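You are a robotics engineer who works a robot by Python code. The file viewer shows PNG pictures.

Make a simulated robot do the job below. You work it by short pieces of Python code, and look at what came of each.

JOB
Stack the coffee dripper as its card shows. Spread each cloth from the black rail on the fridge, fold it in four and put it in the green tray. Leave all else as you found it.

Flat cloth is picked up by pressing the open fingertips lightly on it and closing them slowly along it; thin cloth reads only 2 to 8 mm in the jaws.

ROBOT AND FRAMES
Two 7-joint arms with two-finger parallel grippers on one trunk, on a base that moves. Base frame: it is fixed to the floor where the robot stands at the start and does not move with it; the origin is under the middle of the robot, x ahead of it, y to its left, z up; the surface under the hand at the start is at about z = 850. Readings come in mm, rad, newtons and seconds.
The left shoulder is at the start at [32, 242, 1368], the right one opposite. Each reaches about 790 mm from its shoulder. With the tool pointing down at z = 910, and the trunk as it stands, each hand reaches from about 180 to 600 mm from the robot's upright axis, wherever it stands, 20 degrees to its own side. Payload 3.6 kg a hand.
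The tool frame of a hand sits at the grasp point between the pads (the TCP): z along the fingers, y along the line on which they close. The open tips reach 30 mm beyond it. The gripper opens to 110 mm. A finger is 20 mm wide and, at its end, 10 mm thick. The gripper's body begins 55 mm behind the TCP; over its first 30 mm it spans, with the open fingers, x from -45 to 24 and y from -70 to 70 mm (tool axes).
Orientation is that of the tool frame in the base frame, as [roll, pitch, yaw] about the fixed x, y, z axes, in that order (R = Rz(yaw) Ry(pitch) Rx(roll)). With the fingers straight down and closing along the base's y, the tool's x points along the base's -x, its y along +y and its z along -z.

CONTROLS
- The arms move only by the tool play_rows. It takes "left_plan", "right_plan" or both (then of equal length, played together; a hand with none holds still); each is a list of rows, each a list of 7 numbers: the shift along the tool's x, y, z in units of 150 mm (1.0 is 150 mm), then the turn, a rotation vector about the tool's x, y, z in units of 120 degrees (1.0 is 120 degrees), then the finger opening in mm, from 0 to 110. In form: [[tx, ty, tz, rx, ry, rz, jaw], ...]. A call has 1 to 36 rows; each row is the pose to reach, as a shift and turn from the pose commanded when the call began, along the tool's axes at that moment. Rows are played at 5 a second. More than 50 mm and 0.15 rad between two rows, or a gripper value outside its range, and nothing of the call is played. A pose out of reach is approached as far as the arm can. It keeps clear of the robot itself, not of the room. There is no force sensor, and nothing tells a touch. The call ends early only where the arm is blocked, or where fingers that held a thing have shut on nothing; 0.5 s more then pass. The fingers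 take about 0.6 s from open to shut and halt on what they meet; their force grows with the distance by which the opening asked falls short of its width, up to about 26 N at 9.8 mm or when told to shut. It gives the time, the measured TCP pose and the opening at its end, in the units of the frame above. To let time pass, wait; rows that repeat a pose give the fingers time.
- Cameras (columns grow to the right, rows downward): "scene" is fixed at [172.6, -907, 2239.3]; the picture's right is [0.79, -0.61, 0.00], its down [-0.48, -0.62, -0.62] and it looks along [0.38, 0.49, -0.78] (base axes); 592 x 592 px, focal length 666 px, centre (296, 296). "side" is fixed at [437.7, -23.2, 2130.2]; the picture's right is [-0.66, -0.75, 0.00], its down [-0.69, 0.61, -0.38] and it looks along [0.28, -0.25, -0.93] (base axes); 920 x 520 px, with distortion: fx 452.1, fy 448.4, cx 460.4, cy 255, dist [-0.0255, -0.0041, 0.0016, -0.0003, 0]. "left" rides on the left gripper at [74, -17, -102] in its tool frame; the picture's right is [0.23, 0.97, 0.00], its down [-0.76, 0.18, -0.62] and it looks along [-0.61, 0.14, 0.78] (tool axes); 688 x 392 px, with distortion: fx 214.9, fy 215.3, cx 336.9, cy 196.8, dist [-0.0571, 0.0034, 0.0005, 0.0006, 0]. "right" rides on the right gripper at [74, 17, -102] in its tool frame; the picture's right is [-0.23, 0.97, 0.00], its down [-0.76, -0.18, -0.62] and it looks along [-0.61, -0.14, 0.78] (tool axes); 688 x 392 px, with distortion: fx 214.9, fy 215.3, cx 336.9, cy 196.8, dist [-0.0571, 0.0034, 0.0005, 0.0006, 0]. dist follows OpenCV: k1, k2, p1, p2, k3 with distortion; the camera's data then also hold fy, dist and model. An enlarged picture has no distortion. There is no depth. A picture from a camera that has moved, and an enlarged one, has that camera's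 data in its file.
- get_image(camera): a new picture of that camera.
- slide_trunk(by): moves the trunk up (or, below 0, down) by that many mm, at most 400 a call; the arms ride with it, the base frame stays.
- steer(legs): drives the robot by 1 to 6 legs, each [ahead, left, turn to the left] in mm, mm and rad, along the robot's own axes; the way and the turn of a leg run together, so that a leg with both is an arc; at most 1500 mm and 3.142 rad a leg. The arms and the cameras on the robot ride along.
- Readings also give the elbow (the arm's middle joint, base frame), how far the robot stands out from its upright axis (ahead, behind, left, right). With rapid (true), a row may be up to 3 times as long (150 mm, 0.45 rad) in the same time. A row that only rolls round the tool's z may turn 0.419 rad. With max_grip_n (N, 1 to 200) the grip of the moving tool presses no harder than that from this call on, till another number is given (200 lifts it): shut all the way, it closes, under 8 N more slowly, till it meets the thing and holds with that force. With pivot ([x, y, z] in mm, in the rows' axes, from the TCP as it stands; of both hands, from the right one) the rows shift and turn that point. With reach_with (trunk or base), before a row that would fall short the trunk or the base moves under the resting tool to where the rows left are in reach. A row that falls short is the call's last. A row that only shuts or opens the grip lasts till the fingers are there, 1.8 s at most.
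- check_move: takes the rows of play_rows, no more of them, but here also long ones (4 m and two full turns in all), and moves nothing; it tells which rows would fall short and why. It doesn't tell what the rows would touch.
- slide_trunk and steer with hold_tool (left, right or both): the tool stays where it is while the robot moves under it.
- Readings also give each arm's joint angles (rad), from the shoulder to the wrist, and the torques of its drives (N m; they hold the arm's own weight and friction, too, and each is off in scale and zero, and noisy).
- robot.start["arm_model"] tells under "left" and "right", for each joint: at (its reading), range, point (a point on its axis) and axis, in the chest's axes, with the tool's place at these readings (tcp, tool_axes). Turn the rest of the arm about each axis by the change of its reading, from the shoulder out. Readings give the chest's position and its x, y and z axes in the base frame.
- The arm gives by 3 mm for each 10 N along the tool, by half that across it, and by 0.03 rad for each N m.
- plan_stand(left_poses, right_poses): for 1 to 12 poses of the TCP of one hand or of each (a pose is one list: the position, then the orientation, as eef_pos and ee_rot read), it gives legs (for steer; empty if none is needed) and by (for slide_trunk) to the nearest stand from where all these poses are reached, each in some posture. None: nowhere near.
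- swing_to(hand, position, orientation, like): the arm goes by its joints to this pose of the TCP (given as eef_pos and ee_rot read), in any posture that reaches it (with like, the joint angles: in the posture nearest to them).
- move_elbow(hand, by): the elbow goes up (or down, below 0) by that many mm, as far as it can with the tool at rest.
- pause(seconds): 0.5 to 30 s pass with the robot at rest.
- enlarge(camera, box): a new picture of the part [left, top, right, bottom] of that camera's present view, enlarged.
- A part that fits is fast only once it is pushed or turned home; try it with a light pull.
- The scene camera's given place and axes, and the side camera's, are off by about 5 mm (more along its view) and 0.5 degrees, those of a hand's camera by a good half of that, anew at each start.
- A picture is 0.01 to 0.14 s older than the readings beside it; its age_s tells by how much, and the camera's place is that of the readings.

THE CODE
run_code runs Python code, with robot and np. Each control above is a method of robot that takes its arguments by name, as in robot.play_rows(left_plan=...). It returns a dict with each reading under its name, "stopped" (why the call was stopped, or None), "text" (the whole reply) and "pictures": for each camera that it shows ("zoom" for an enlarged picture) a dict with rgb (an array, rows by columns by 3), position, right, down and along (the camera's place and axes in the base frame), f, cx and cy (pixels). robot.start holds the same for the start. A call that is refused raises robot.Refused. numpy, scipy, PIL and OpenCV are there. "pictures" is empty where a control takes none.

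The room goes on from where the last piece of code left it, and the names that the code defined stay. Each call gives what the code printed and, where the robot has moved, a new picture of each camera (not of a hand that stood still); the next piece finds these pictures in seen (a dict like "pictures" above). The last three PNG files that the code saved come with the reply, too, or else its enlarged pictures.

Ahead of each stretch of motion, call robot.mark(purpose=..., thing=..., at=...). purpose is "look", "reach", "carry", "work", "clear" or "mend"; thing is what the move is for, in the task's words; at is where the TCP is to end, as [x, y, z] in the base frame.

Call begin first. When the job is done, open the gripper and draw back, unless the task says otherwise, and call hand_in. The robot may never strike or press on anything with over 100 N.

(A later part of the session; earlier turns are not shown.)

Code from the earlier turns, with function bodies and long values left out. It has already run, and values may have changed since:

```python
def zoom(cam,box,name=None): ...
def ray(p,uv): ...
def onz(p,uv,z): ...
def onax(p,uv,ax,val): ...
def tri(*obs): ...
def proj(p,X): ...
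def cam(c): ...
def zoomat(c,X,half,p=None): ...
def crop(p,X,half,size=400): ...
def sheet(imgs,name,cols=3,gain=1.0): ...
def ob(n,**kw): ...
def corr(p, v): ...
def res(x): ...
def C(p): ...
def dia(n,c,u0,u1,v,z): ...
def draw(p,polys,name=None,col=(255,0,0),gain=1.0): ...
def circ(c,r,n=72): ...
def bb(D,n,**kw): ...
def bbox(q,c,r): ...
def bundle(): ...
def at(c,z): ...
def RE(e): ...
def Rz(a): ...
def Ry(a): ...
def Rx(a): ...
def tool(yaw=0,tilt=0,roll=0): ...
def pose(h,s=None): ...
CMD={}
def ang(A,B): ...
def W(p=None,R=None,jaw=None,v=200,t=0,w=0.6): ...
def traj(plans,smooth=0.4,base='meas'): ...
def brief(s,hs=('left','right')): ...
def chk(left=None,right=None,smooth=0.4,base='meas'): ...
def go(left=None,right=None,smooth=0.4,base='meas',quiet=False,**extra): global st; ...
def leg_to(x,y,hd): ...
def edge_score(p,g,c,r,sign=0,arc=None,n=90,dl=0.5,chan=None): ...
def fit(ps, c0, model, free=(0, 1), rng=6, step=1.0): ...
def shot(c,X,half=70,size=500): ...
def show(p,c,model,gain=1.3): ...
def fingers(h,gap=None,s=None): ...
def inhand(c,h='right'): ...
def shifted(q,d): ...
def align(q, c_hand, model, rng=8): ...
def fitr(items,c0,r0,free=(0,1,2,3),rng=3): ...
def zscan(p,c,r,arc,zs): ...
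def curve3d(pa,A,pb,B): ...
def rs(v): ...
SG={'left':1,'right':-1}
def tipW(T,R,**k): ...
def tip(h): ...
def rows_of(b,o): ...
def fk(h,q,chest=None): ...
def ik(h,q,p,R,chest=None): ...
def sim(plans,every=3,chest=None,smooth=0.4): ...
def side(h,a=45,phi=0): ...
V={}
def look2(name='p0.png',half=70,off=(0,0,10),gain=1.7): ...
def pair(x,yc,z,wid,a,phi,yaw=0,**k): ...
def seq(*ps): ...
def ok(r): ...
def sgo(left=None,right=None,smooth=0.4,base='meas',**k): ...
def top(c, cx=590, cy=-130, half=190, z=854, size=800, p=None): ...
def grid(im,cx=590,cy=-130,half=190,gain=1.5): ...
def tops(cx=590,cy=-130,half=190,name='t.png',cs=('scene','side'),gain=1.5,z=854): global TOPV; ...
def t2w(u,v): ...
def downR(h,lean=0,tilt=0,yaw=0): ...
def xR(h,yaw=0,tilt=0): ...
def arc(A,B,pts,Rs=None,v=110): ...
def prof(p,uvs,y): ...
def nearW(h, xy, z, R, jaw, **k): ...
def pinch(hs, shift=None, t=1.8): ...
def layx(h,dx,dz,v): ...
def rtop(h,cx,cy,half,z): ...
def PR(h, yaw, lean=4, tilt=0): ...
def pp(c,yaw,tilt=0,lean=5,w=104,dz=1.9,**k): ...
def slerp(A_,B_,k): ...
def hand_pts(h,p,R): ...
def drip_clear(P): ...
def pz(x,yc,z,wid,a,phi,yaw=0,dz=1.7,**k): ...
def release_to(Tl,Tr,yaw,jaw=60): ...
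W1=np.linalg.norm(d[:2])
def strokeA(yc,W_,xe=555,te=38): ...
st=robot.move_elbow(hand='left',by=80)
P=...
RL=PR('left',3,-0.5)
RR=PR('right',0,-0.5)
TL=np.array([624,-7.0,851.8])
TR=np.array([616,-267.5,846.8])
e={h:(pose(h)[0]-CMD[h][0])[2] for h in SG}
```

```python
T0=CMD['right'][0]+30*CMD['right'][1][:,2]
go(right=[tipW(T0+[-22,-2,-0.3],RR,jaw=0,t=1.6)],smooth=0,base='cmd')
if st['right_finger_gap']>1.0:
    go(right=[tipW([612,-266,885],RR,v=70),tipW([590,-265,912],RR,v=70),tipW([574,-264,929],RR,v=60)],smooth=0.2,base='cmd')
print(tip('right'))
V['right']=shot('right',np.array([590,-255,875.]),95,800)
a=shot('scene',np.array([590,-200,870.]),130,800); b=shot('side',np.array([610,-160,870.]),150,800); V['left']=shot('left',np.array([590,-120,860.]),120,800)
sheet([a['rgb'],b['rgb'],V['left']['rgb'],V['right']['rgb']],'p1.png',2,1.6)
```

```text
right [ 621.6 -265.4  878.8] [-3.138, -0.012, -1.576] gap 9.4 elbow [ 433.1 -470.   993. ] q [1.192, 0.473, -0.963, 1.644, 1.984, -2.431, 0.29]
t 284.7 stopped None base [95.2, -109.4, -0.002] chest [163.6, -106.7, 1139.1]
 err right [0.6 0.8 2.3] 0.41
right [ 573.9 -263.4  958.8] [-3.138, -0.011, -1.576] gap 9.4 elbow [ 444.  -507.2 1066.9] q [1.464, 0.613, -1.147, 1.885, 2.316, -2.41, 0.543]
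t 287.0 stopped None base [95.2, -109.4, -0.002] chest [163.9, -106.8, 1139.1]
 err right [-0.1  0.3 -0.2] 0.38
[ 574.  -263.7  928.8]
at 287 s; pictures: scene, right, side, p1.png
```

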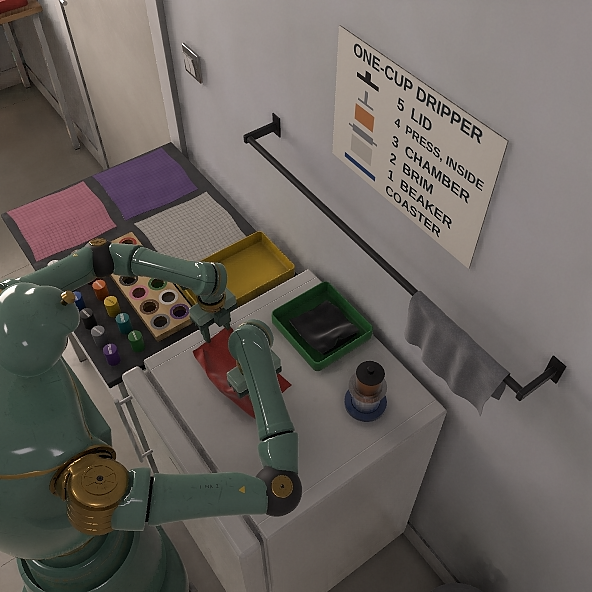

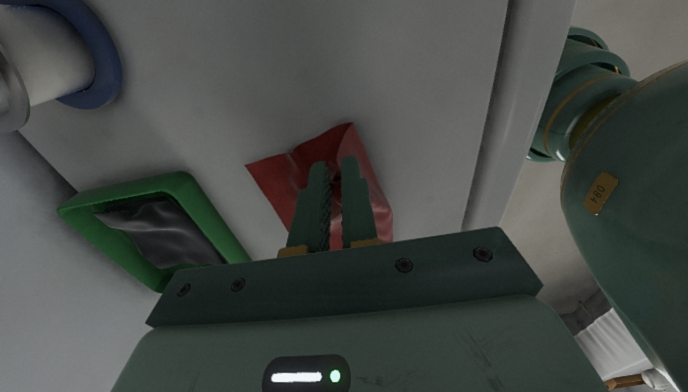

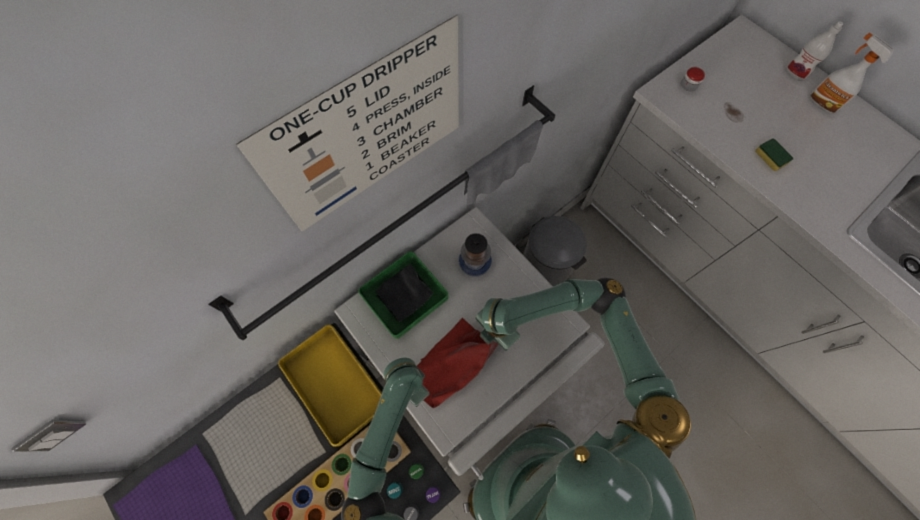

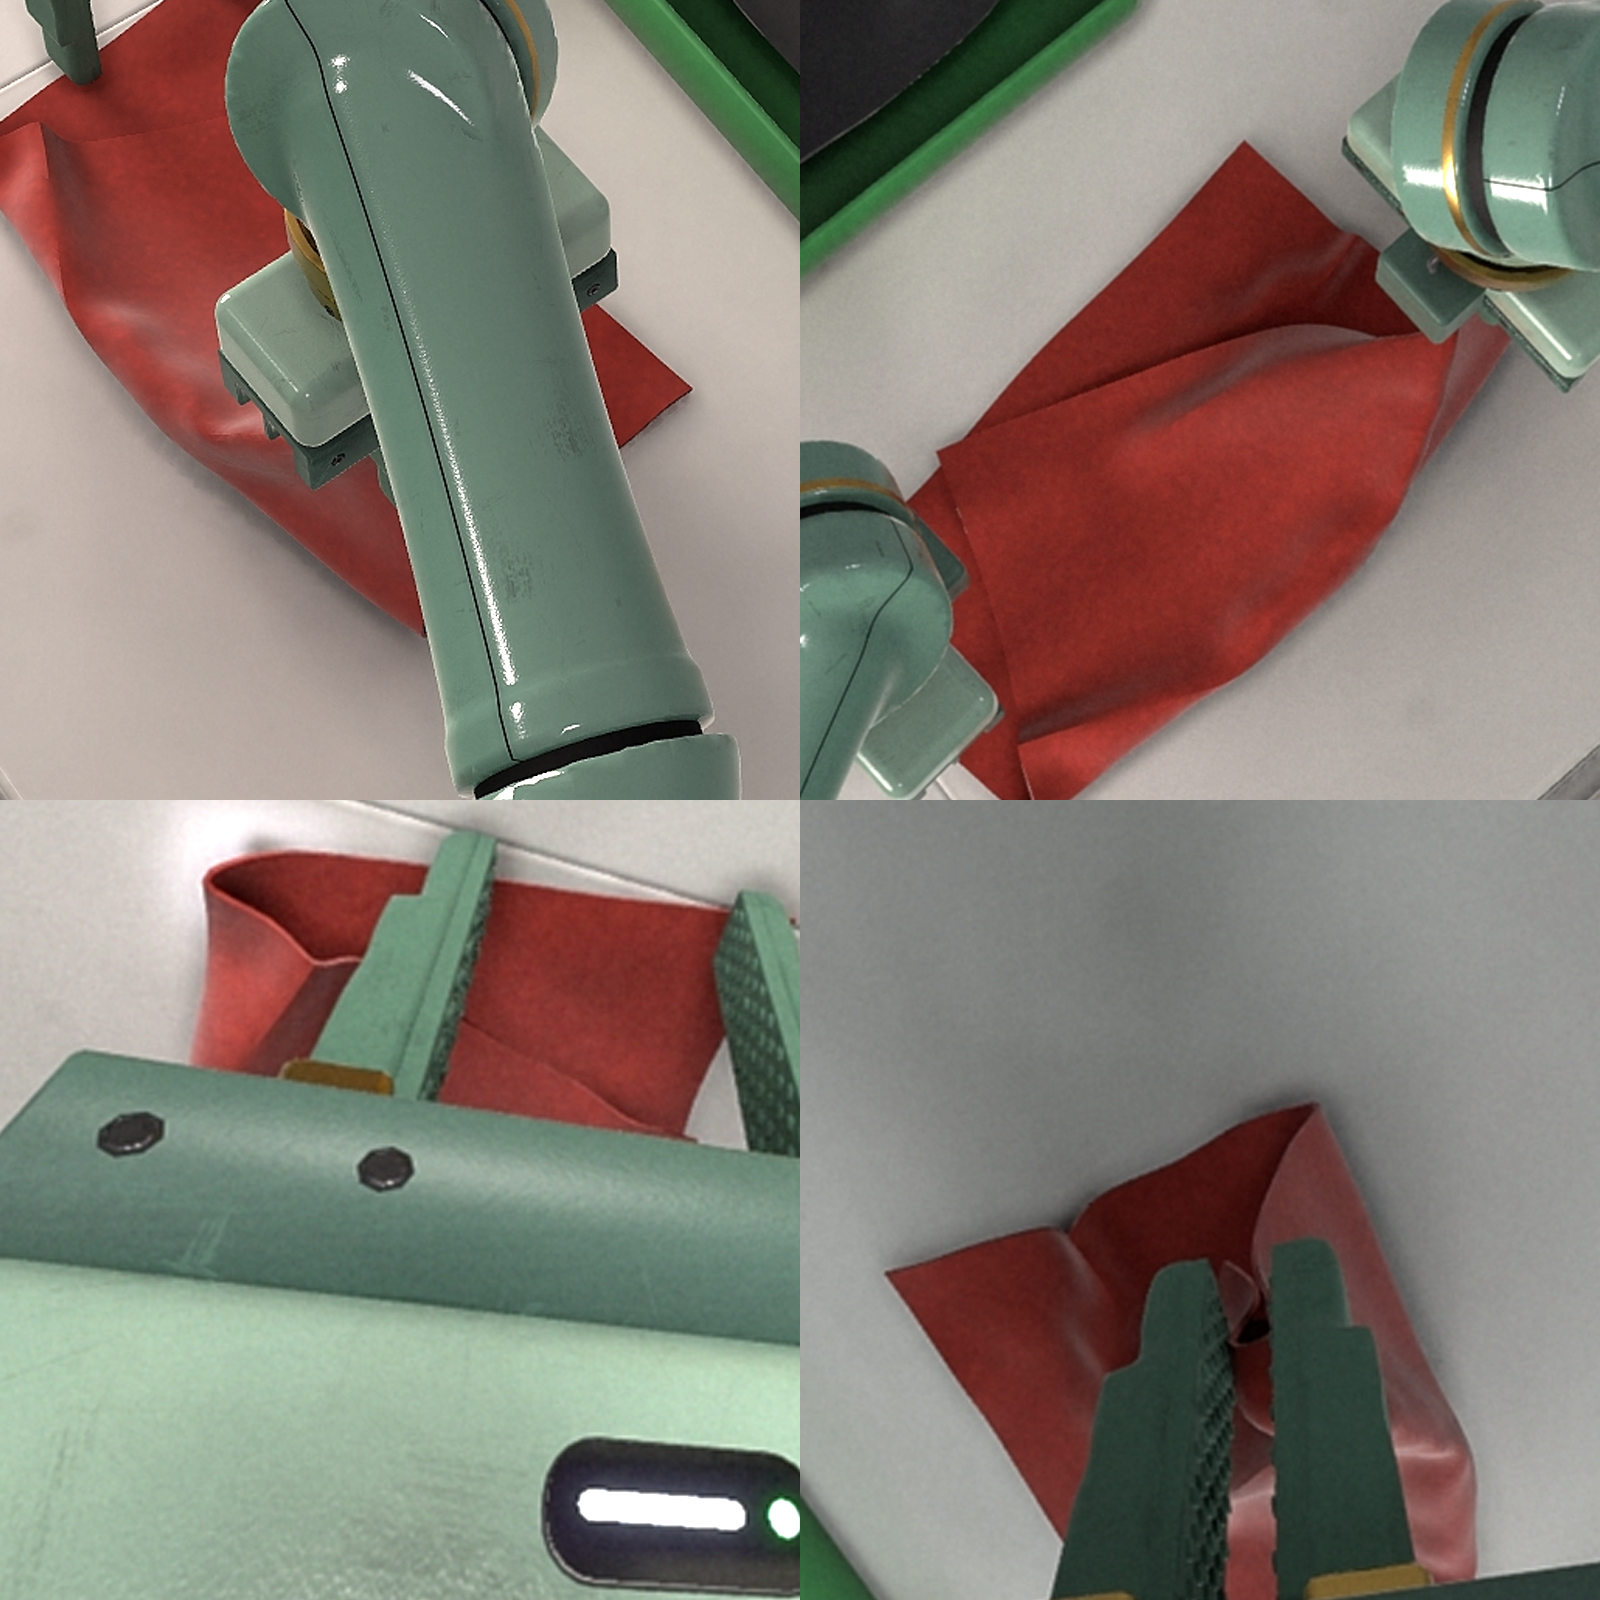

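```python
tops(610,-140,160,'t.png',z=856)
sheet([rtop('left',600,-70,100,854.5),rtop('right',620,-230,110,850)],'p0.png',2,0.9)
im=[shot('scene',np.array([590,-40,860.]),80,800)['rgb'],shot('side',np.array([590,-50,860.]),90,800)['rgb']]
sheet(im,'p1.png',2,1.7)
```

```text
at 287 s; pictures: t.png, p0.png, p1.png
```

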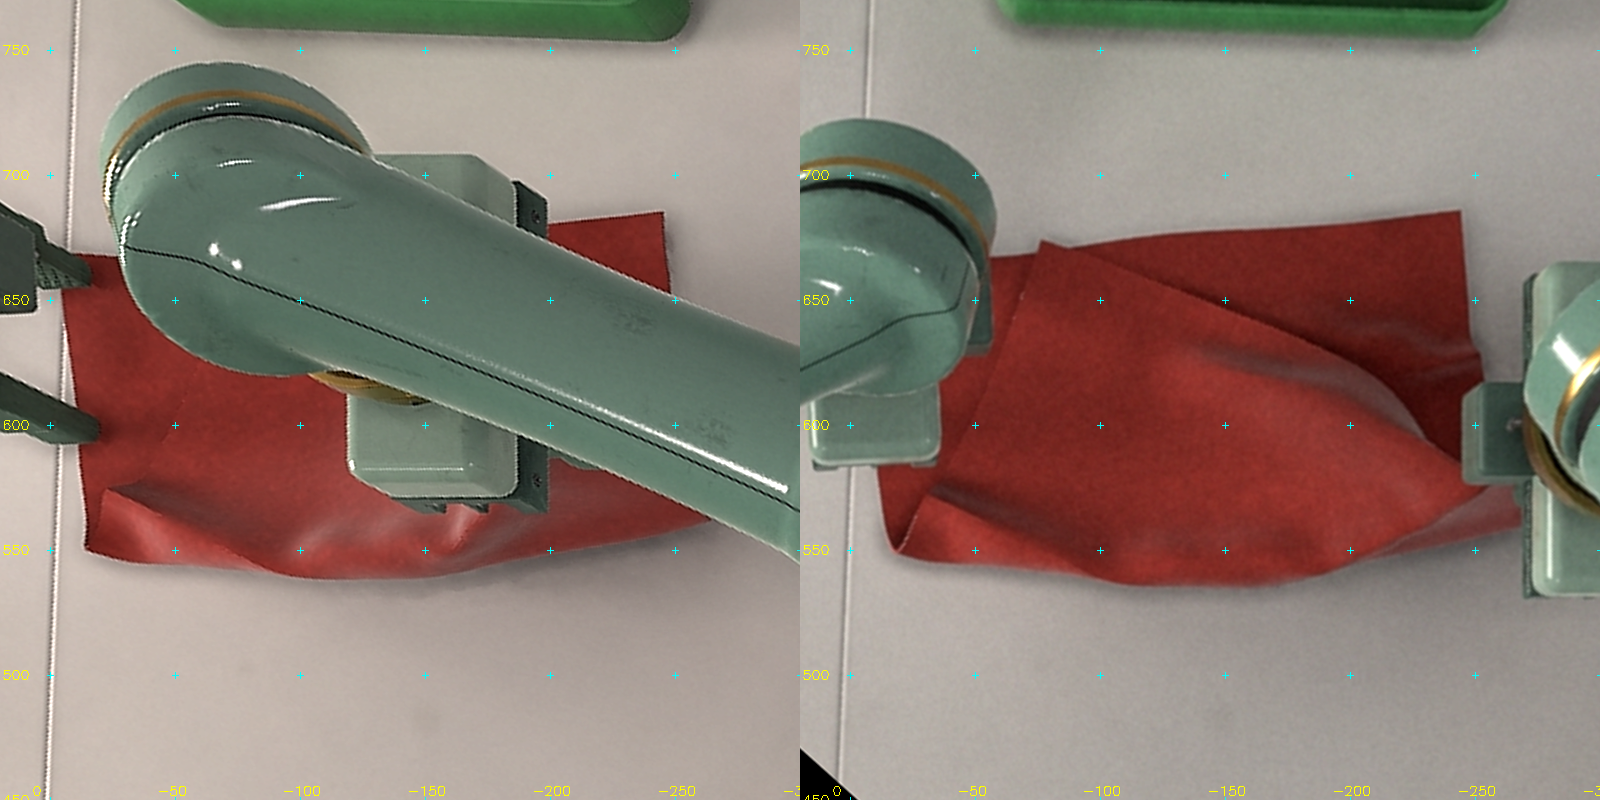

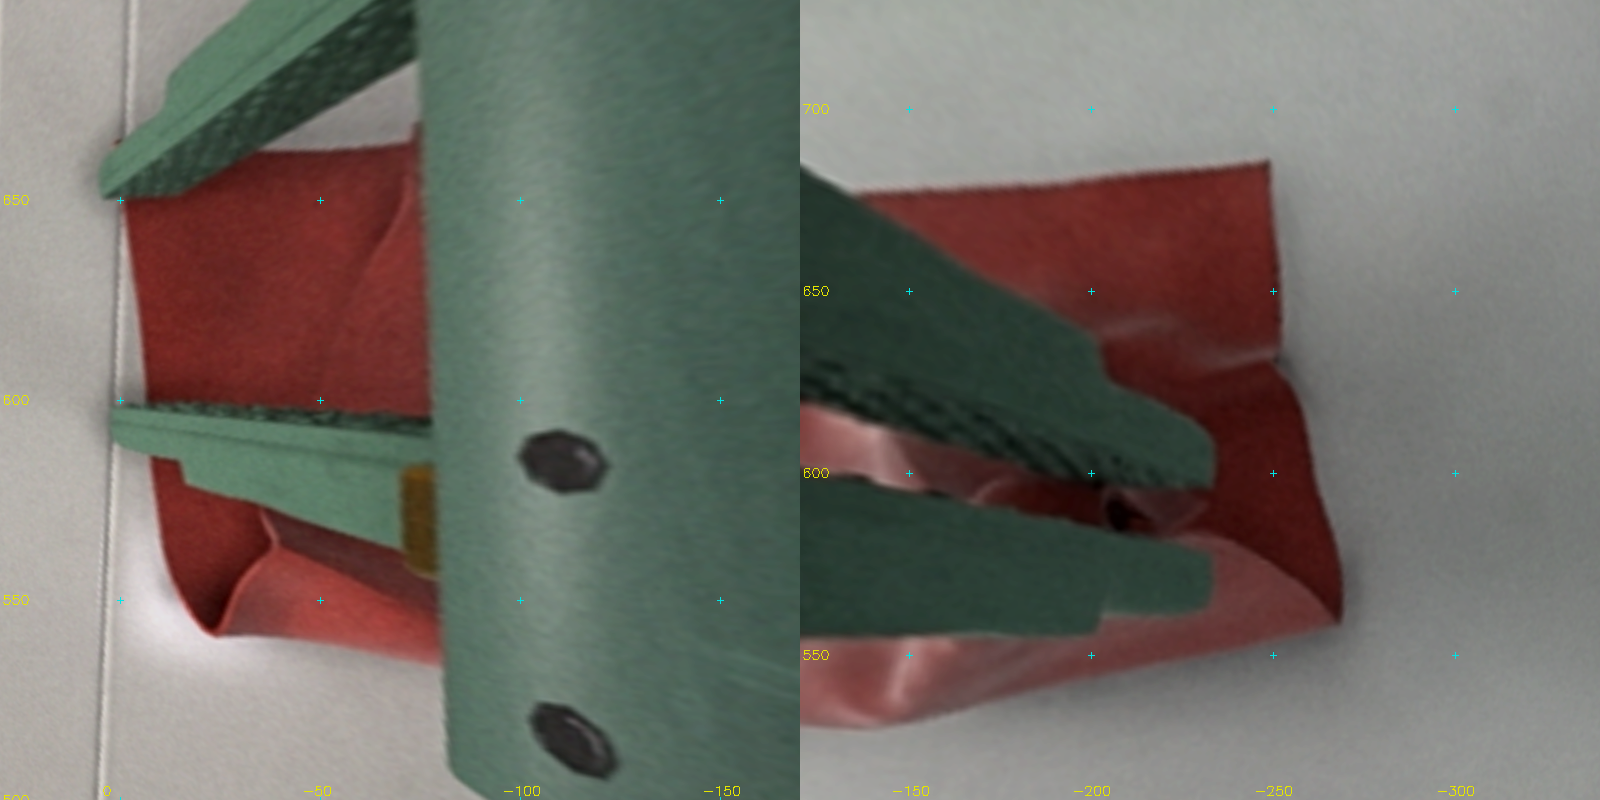

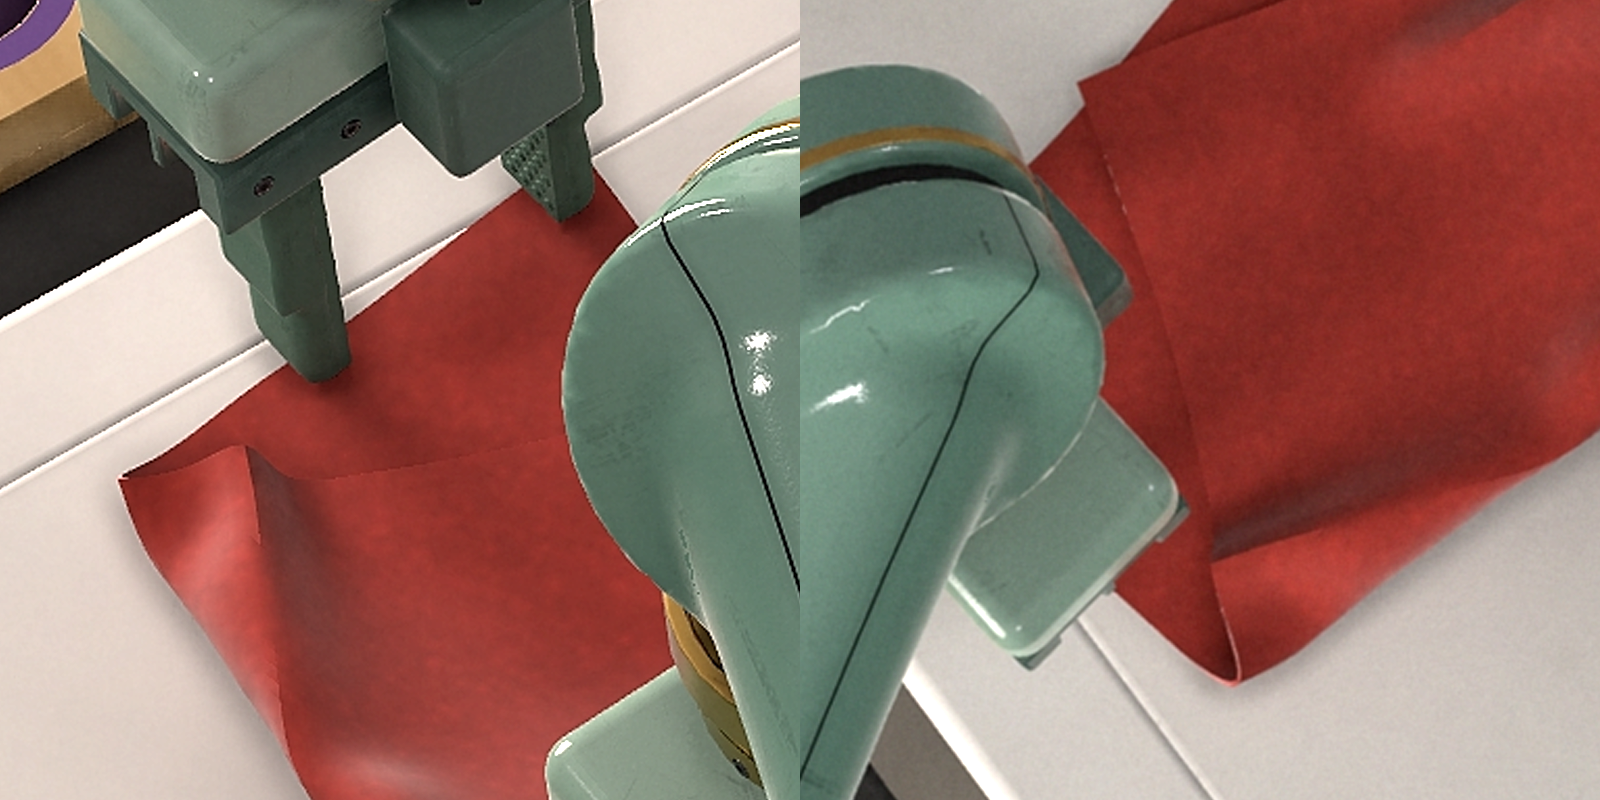

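```python
RLp=PR('left',-111.5,0); TLp=np.array([647,-99,852.6])
t0=tip('left'); R0=pose('left')[1]
Lp=[tipW(t0+[0,0,22],R0,v=90),tipW([640,-45,890],slerp(R0,RLp,0.55),jaw=46,v=120,w=0.7),tipW(TLp+[0,3,20],RLp,jaw=44,v=120,w=0.7),tipW(TLp+[0,0,7],RLp,v=70),tipW(TLp,RLp,v=30)]
robot.mark(purpose='mend',thing='red cloth',at=[647,-99,883])
sgo(left=Lp,smooth=0.3)
V['left']=shot('left',tip('left'),80,800); b=shot('side',np.array([620,-130,870.]),150,800)
sheet([V['left']['rgb'],b['rgb']],'p1.png',2,1.7)
```

```text
20 rows: every row is in reach
left [647.2 -98.9 884.4] [-3.141, 0.0, -0.375] gap 42.2 elbow [465.8 114.  999.9] q [1.264, 0.012, -0.949, 1.237, 1.794, -2.436, -1.639]
t 291.4 stopped None base [95.2, -109.4, -0.002] chest [163.4, -106.7, 1139.2]
 err left [0.2 0.1 1.8] 0.04
at 292 s; pictures: scene, left, side, p1.png
```

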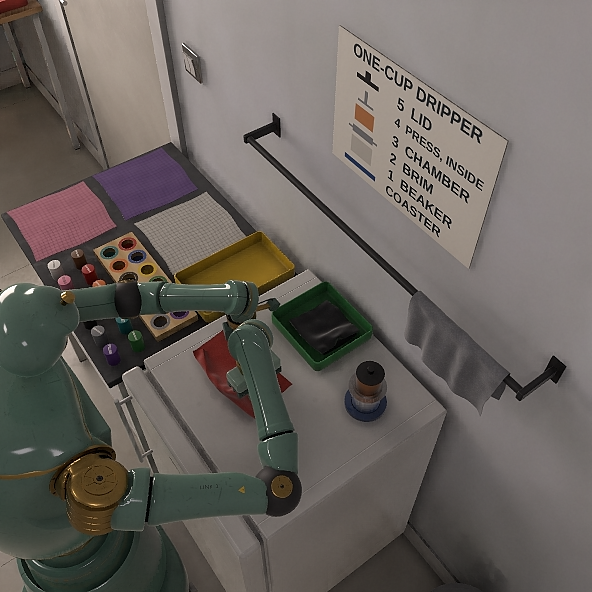

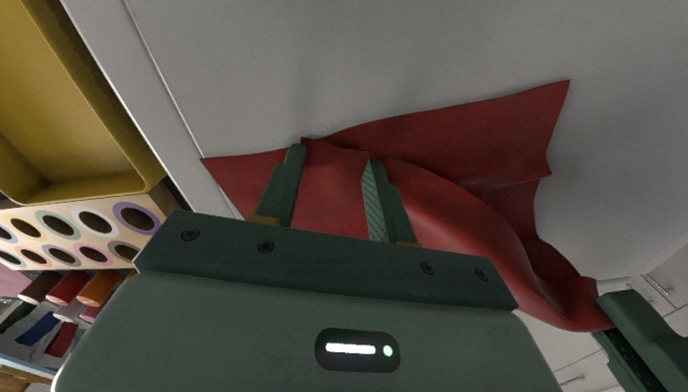

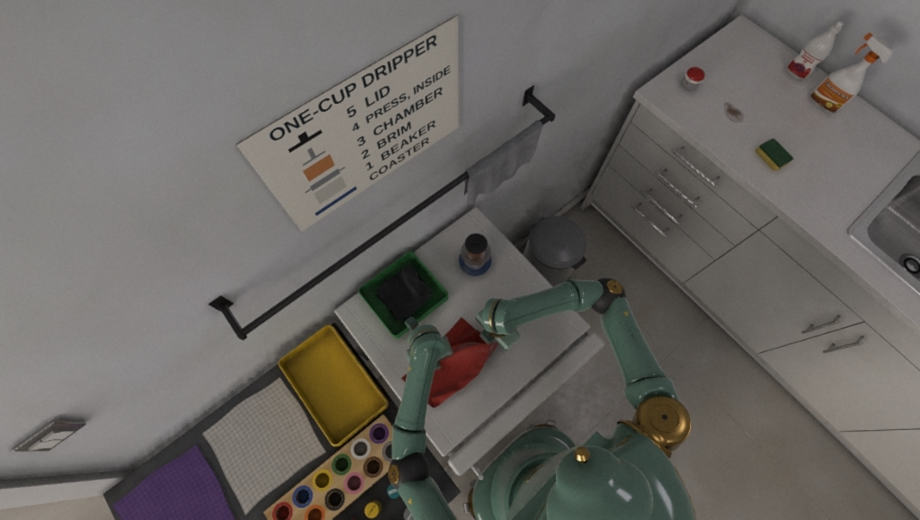

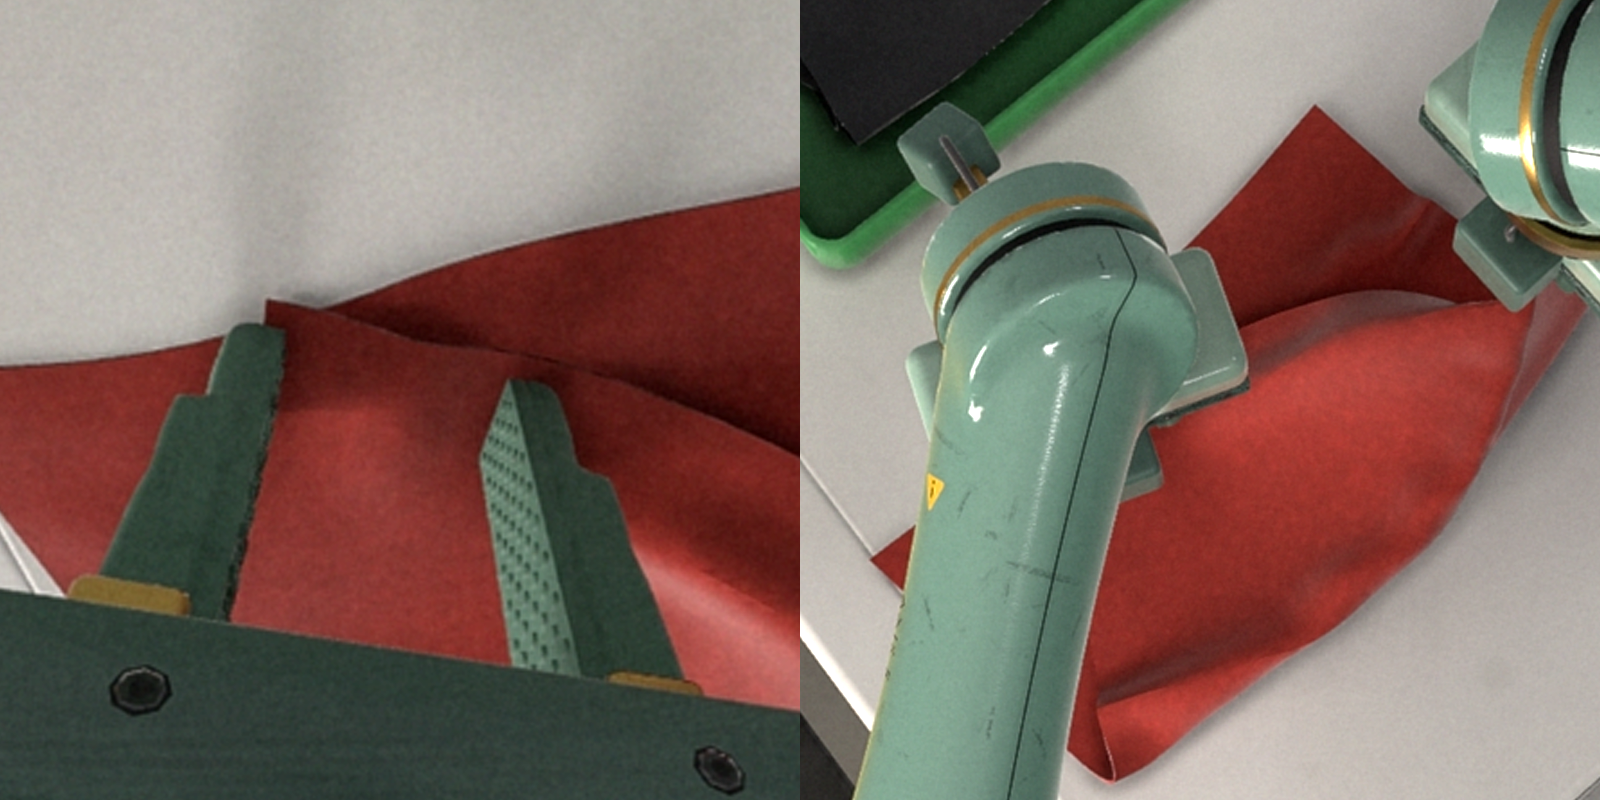

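```python
hem=np.array([-0.366,-0.931,0])
go(left=[tipW(TLp+12*hem,RLp,jaw=0,t=1.4)],smooth=0,base='cmd')
if st['left_finger_gap']>1.0:
    go(left=[tipW(TLp+10*hem+[-3,0,24],RLp,v=60)],smooth=0.2,base='cmd')
V['left']=shot('left',tip('left')-[0,0,12],100,800); b=shot('side',np.array([620,-130,870.]),150,800)
sheet([V['left']['rgb'],b['rgb']],'p1.png',2,1.7)
```

```text
left [ 643.3 -109.2  884.4] [-3.131, -0.002, -0.377] gap 2.6 elbow [ 466.1  106.1 1001.9] q [1.269, -0.01, -0.967, 1.232, 1.787, -2.436, -1.616]
t 293.3 stopped None base [95.3, -109.4, -0.002] chest [163.7, -106.7, 1139.1]
 err left [0.7 1.  1.8] 0.63
left [ 640.3 -108.3  904.9] [-3.131, 0.002, -0.377] gap 2.6 elbow [ 474.1  115.  1018.9] q [1.335, 0.019, -1.021, 1.264, 1.904, -2.45, -1.552]
t 294.5 stopped None base [95.2, -109.5, -0.002] chest [164.1, -106.9, 1138.9]
 err left [-0.   0.  -1.7] 0.63
at 294 s; pictures: scene, left, side, p1.png
```

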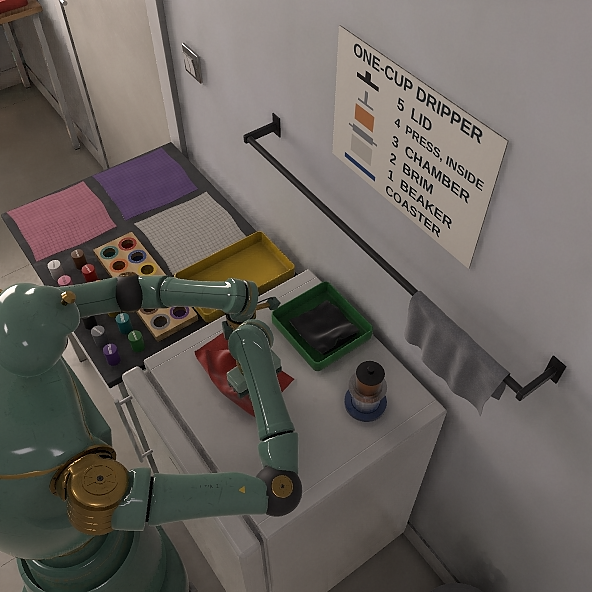

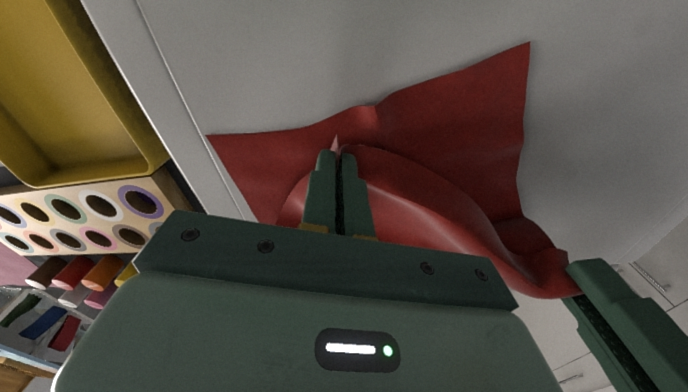

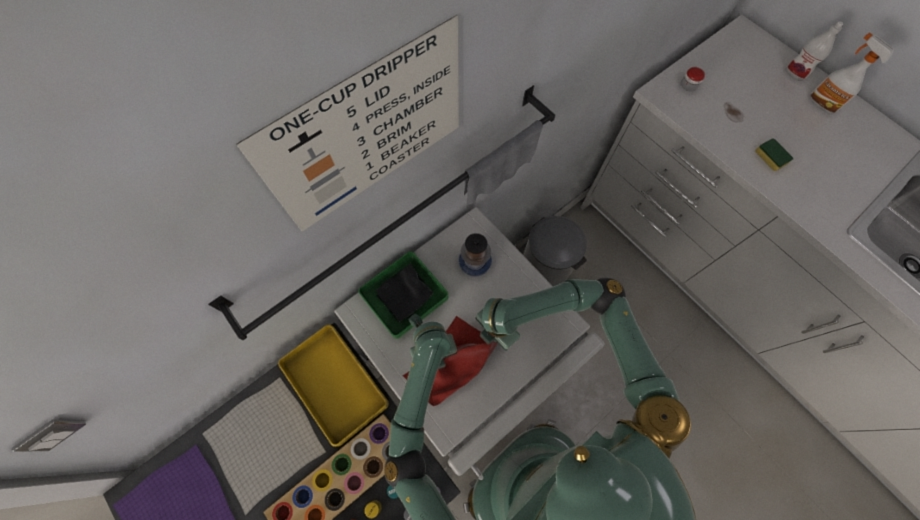

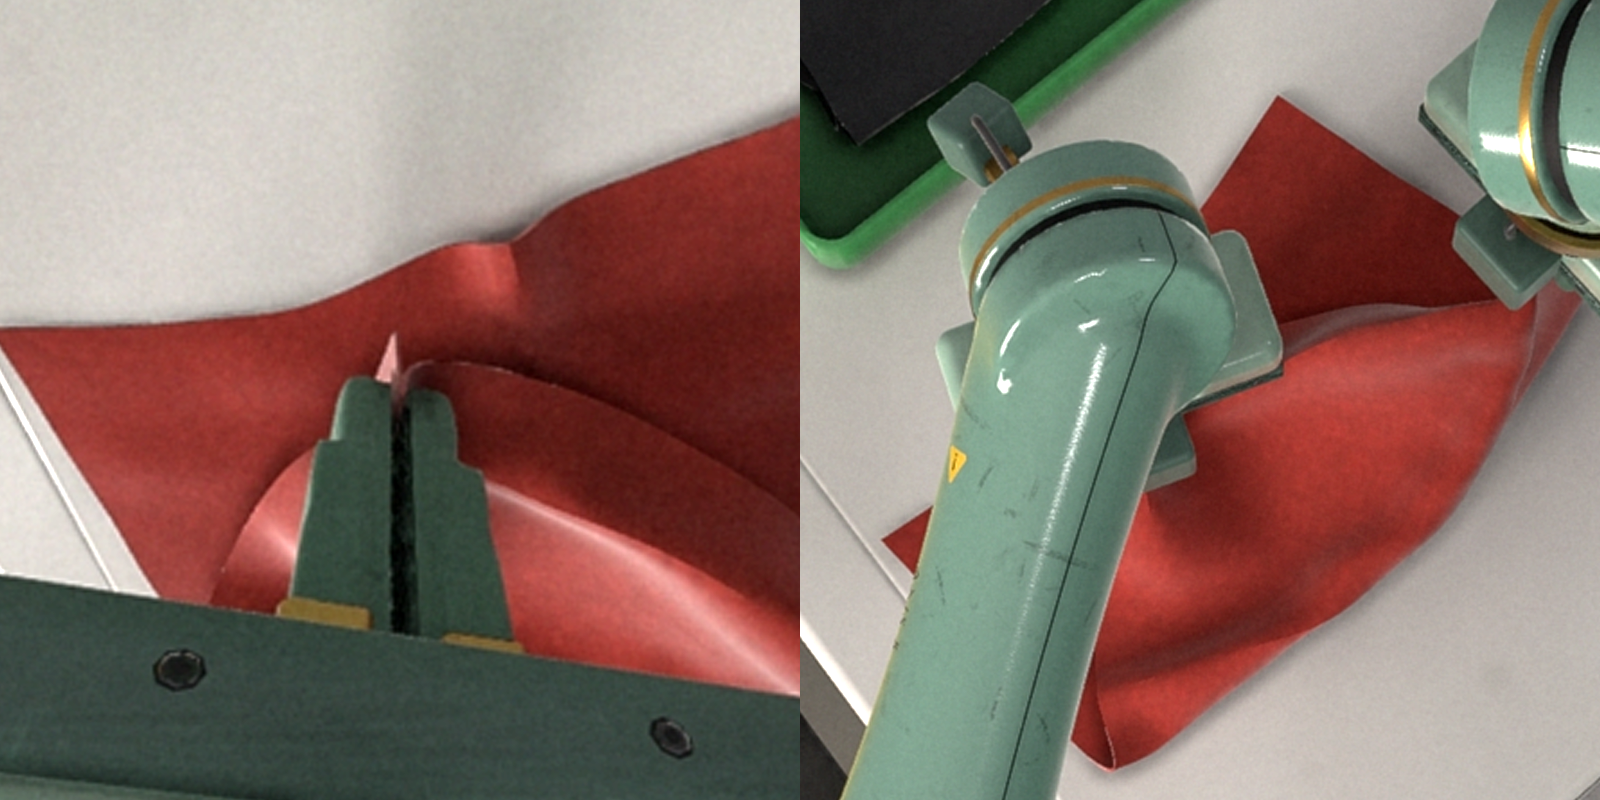

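```python
print('BL',onz(b,(84,541),854),'BR',onz(b,(478,97),854),'crease L',onz(b,(313,769),857))
sheet([rtop('left',620,-130,150,853.5),rtop('right',620,-200,130,850)],'p0.png',2,0.9)
print(tip('left'),tip('right'))
```

```text
BL [672.2 -10.6 854. ] BR [ 701.1 -234.5  854. ] crease L [552.6 -21.8 857. ]
[ 640.4 -108.   874.9] [ 574.4 -263.7  928.7]
at 294 s; pictures: p0.png
```

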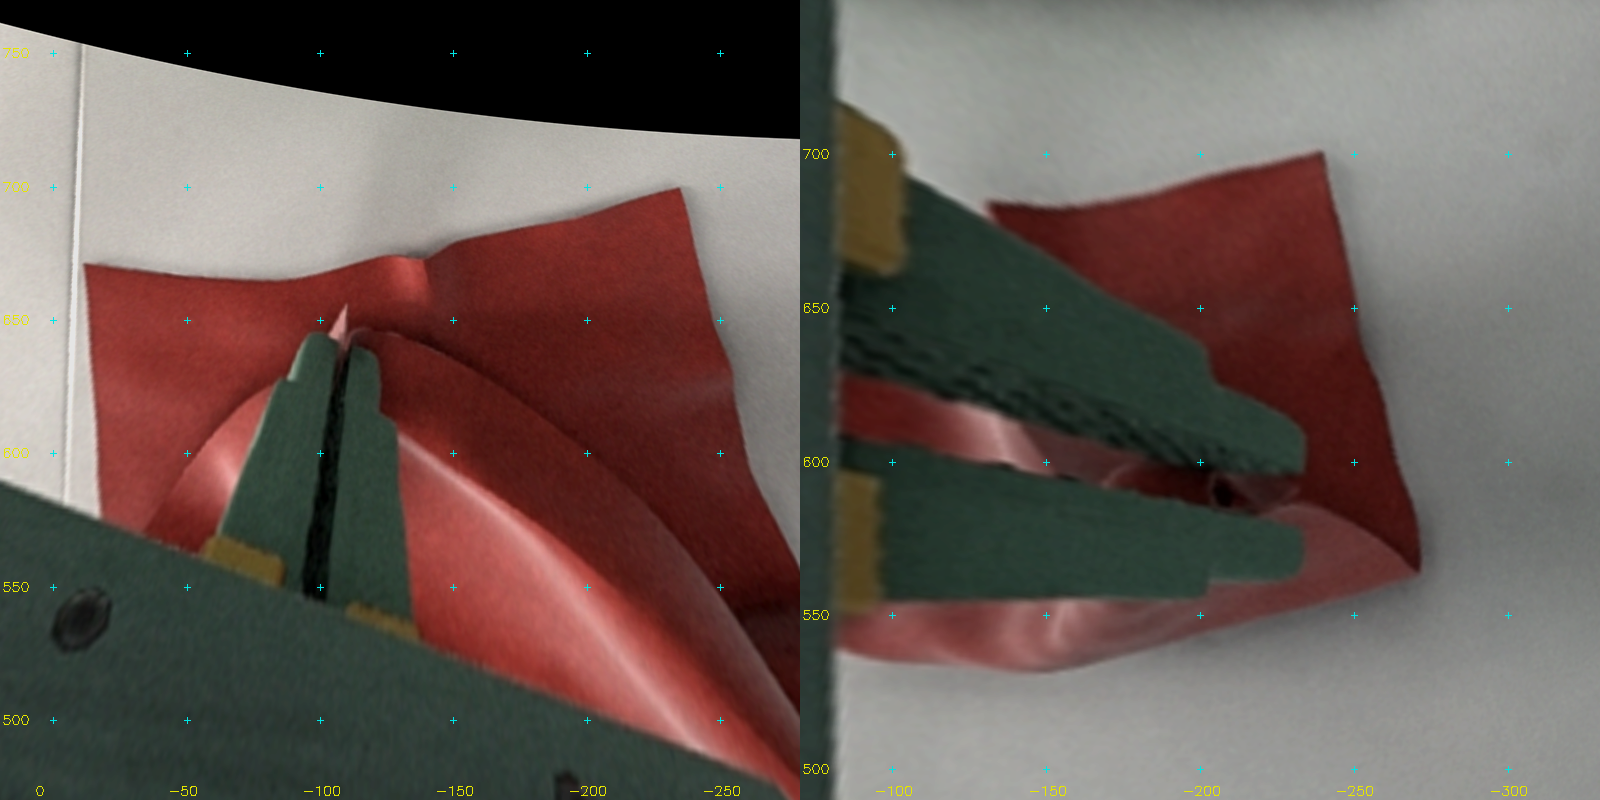

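```python
Lp=[tipW([632,-102,900],PR('left',-107,0),v=60),tipW([640,-88,905],PR('left',-100,0),v=70),tipW([652,-73,897],PR('left',-93,0),v=70),tipW([661,-62,880],PR('left',-87,0),v=70),tipW([666,-57,863],PR('left',-83,0),v=60),tipW([665,-57,857],PR('left',-83,0),v=40)]
Rp=[tipW([570,-268,942],PR('right',4,-0.5),v=60),tipW([594,-265,925],PR('right',6,-0.5),v=70),tipW([618,-261,904],PR('right',8,-0.5),v=70),tipW([636,-258,878],PR('right',10,-0.5),v=70),tipW([646,-256,860],PR('right',10,-0.5),v=60),tipW([643,-257,852],PR('right',10,-0.5),v=40)]
robot.mark(purpose='mend',thing='red cloth',at=[643,-257,882])
sgo(left=Lp,right=Rp,smooth=0.3)
tops(620,-140,160,'t.png',z=855)
V['right']=shot('right',np.array([630,-255,855.]),100,900); V['left']=shot('left',np.array([660,-100,856.]),120,900)
sheet([V['left']['rgb'],V['right']['rgb']],'p1.png',2,1.7)
```

```text
14 rows: every row is in reach
left [665.3 -56.6 886.4] [3.135, 0.002, 0.127] gap 2.6 elbow [ 473.   154.3 1018. ] q [1.33, 0.145, -1.038, 1.251, 1.845, -2.302, -1.255]
right [ 642.4 -256.7  882.2] [3.134, -0.011, -1.393] gap 9.4 elbow [ 446.1 -457.  1007. ] q [1.255, 0.428, -1.007, 1.525, 1.958, -2.367, 0.026]
t 297.7 stopped None base [95.2, -109.4, -0.002] chest [163.7, -106.8, 1139.9]
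 err left [ 0.3  0.4 -0.6] 0.48
 err right [-0.6  0.   0.2] 0.49
at 298 s; pictures: scene, right, left, side, t.png, p1.png
```

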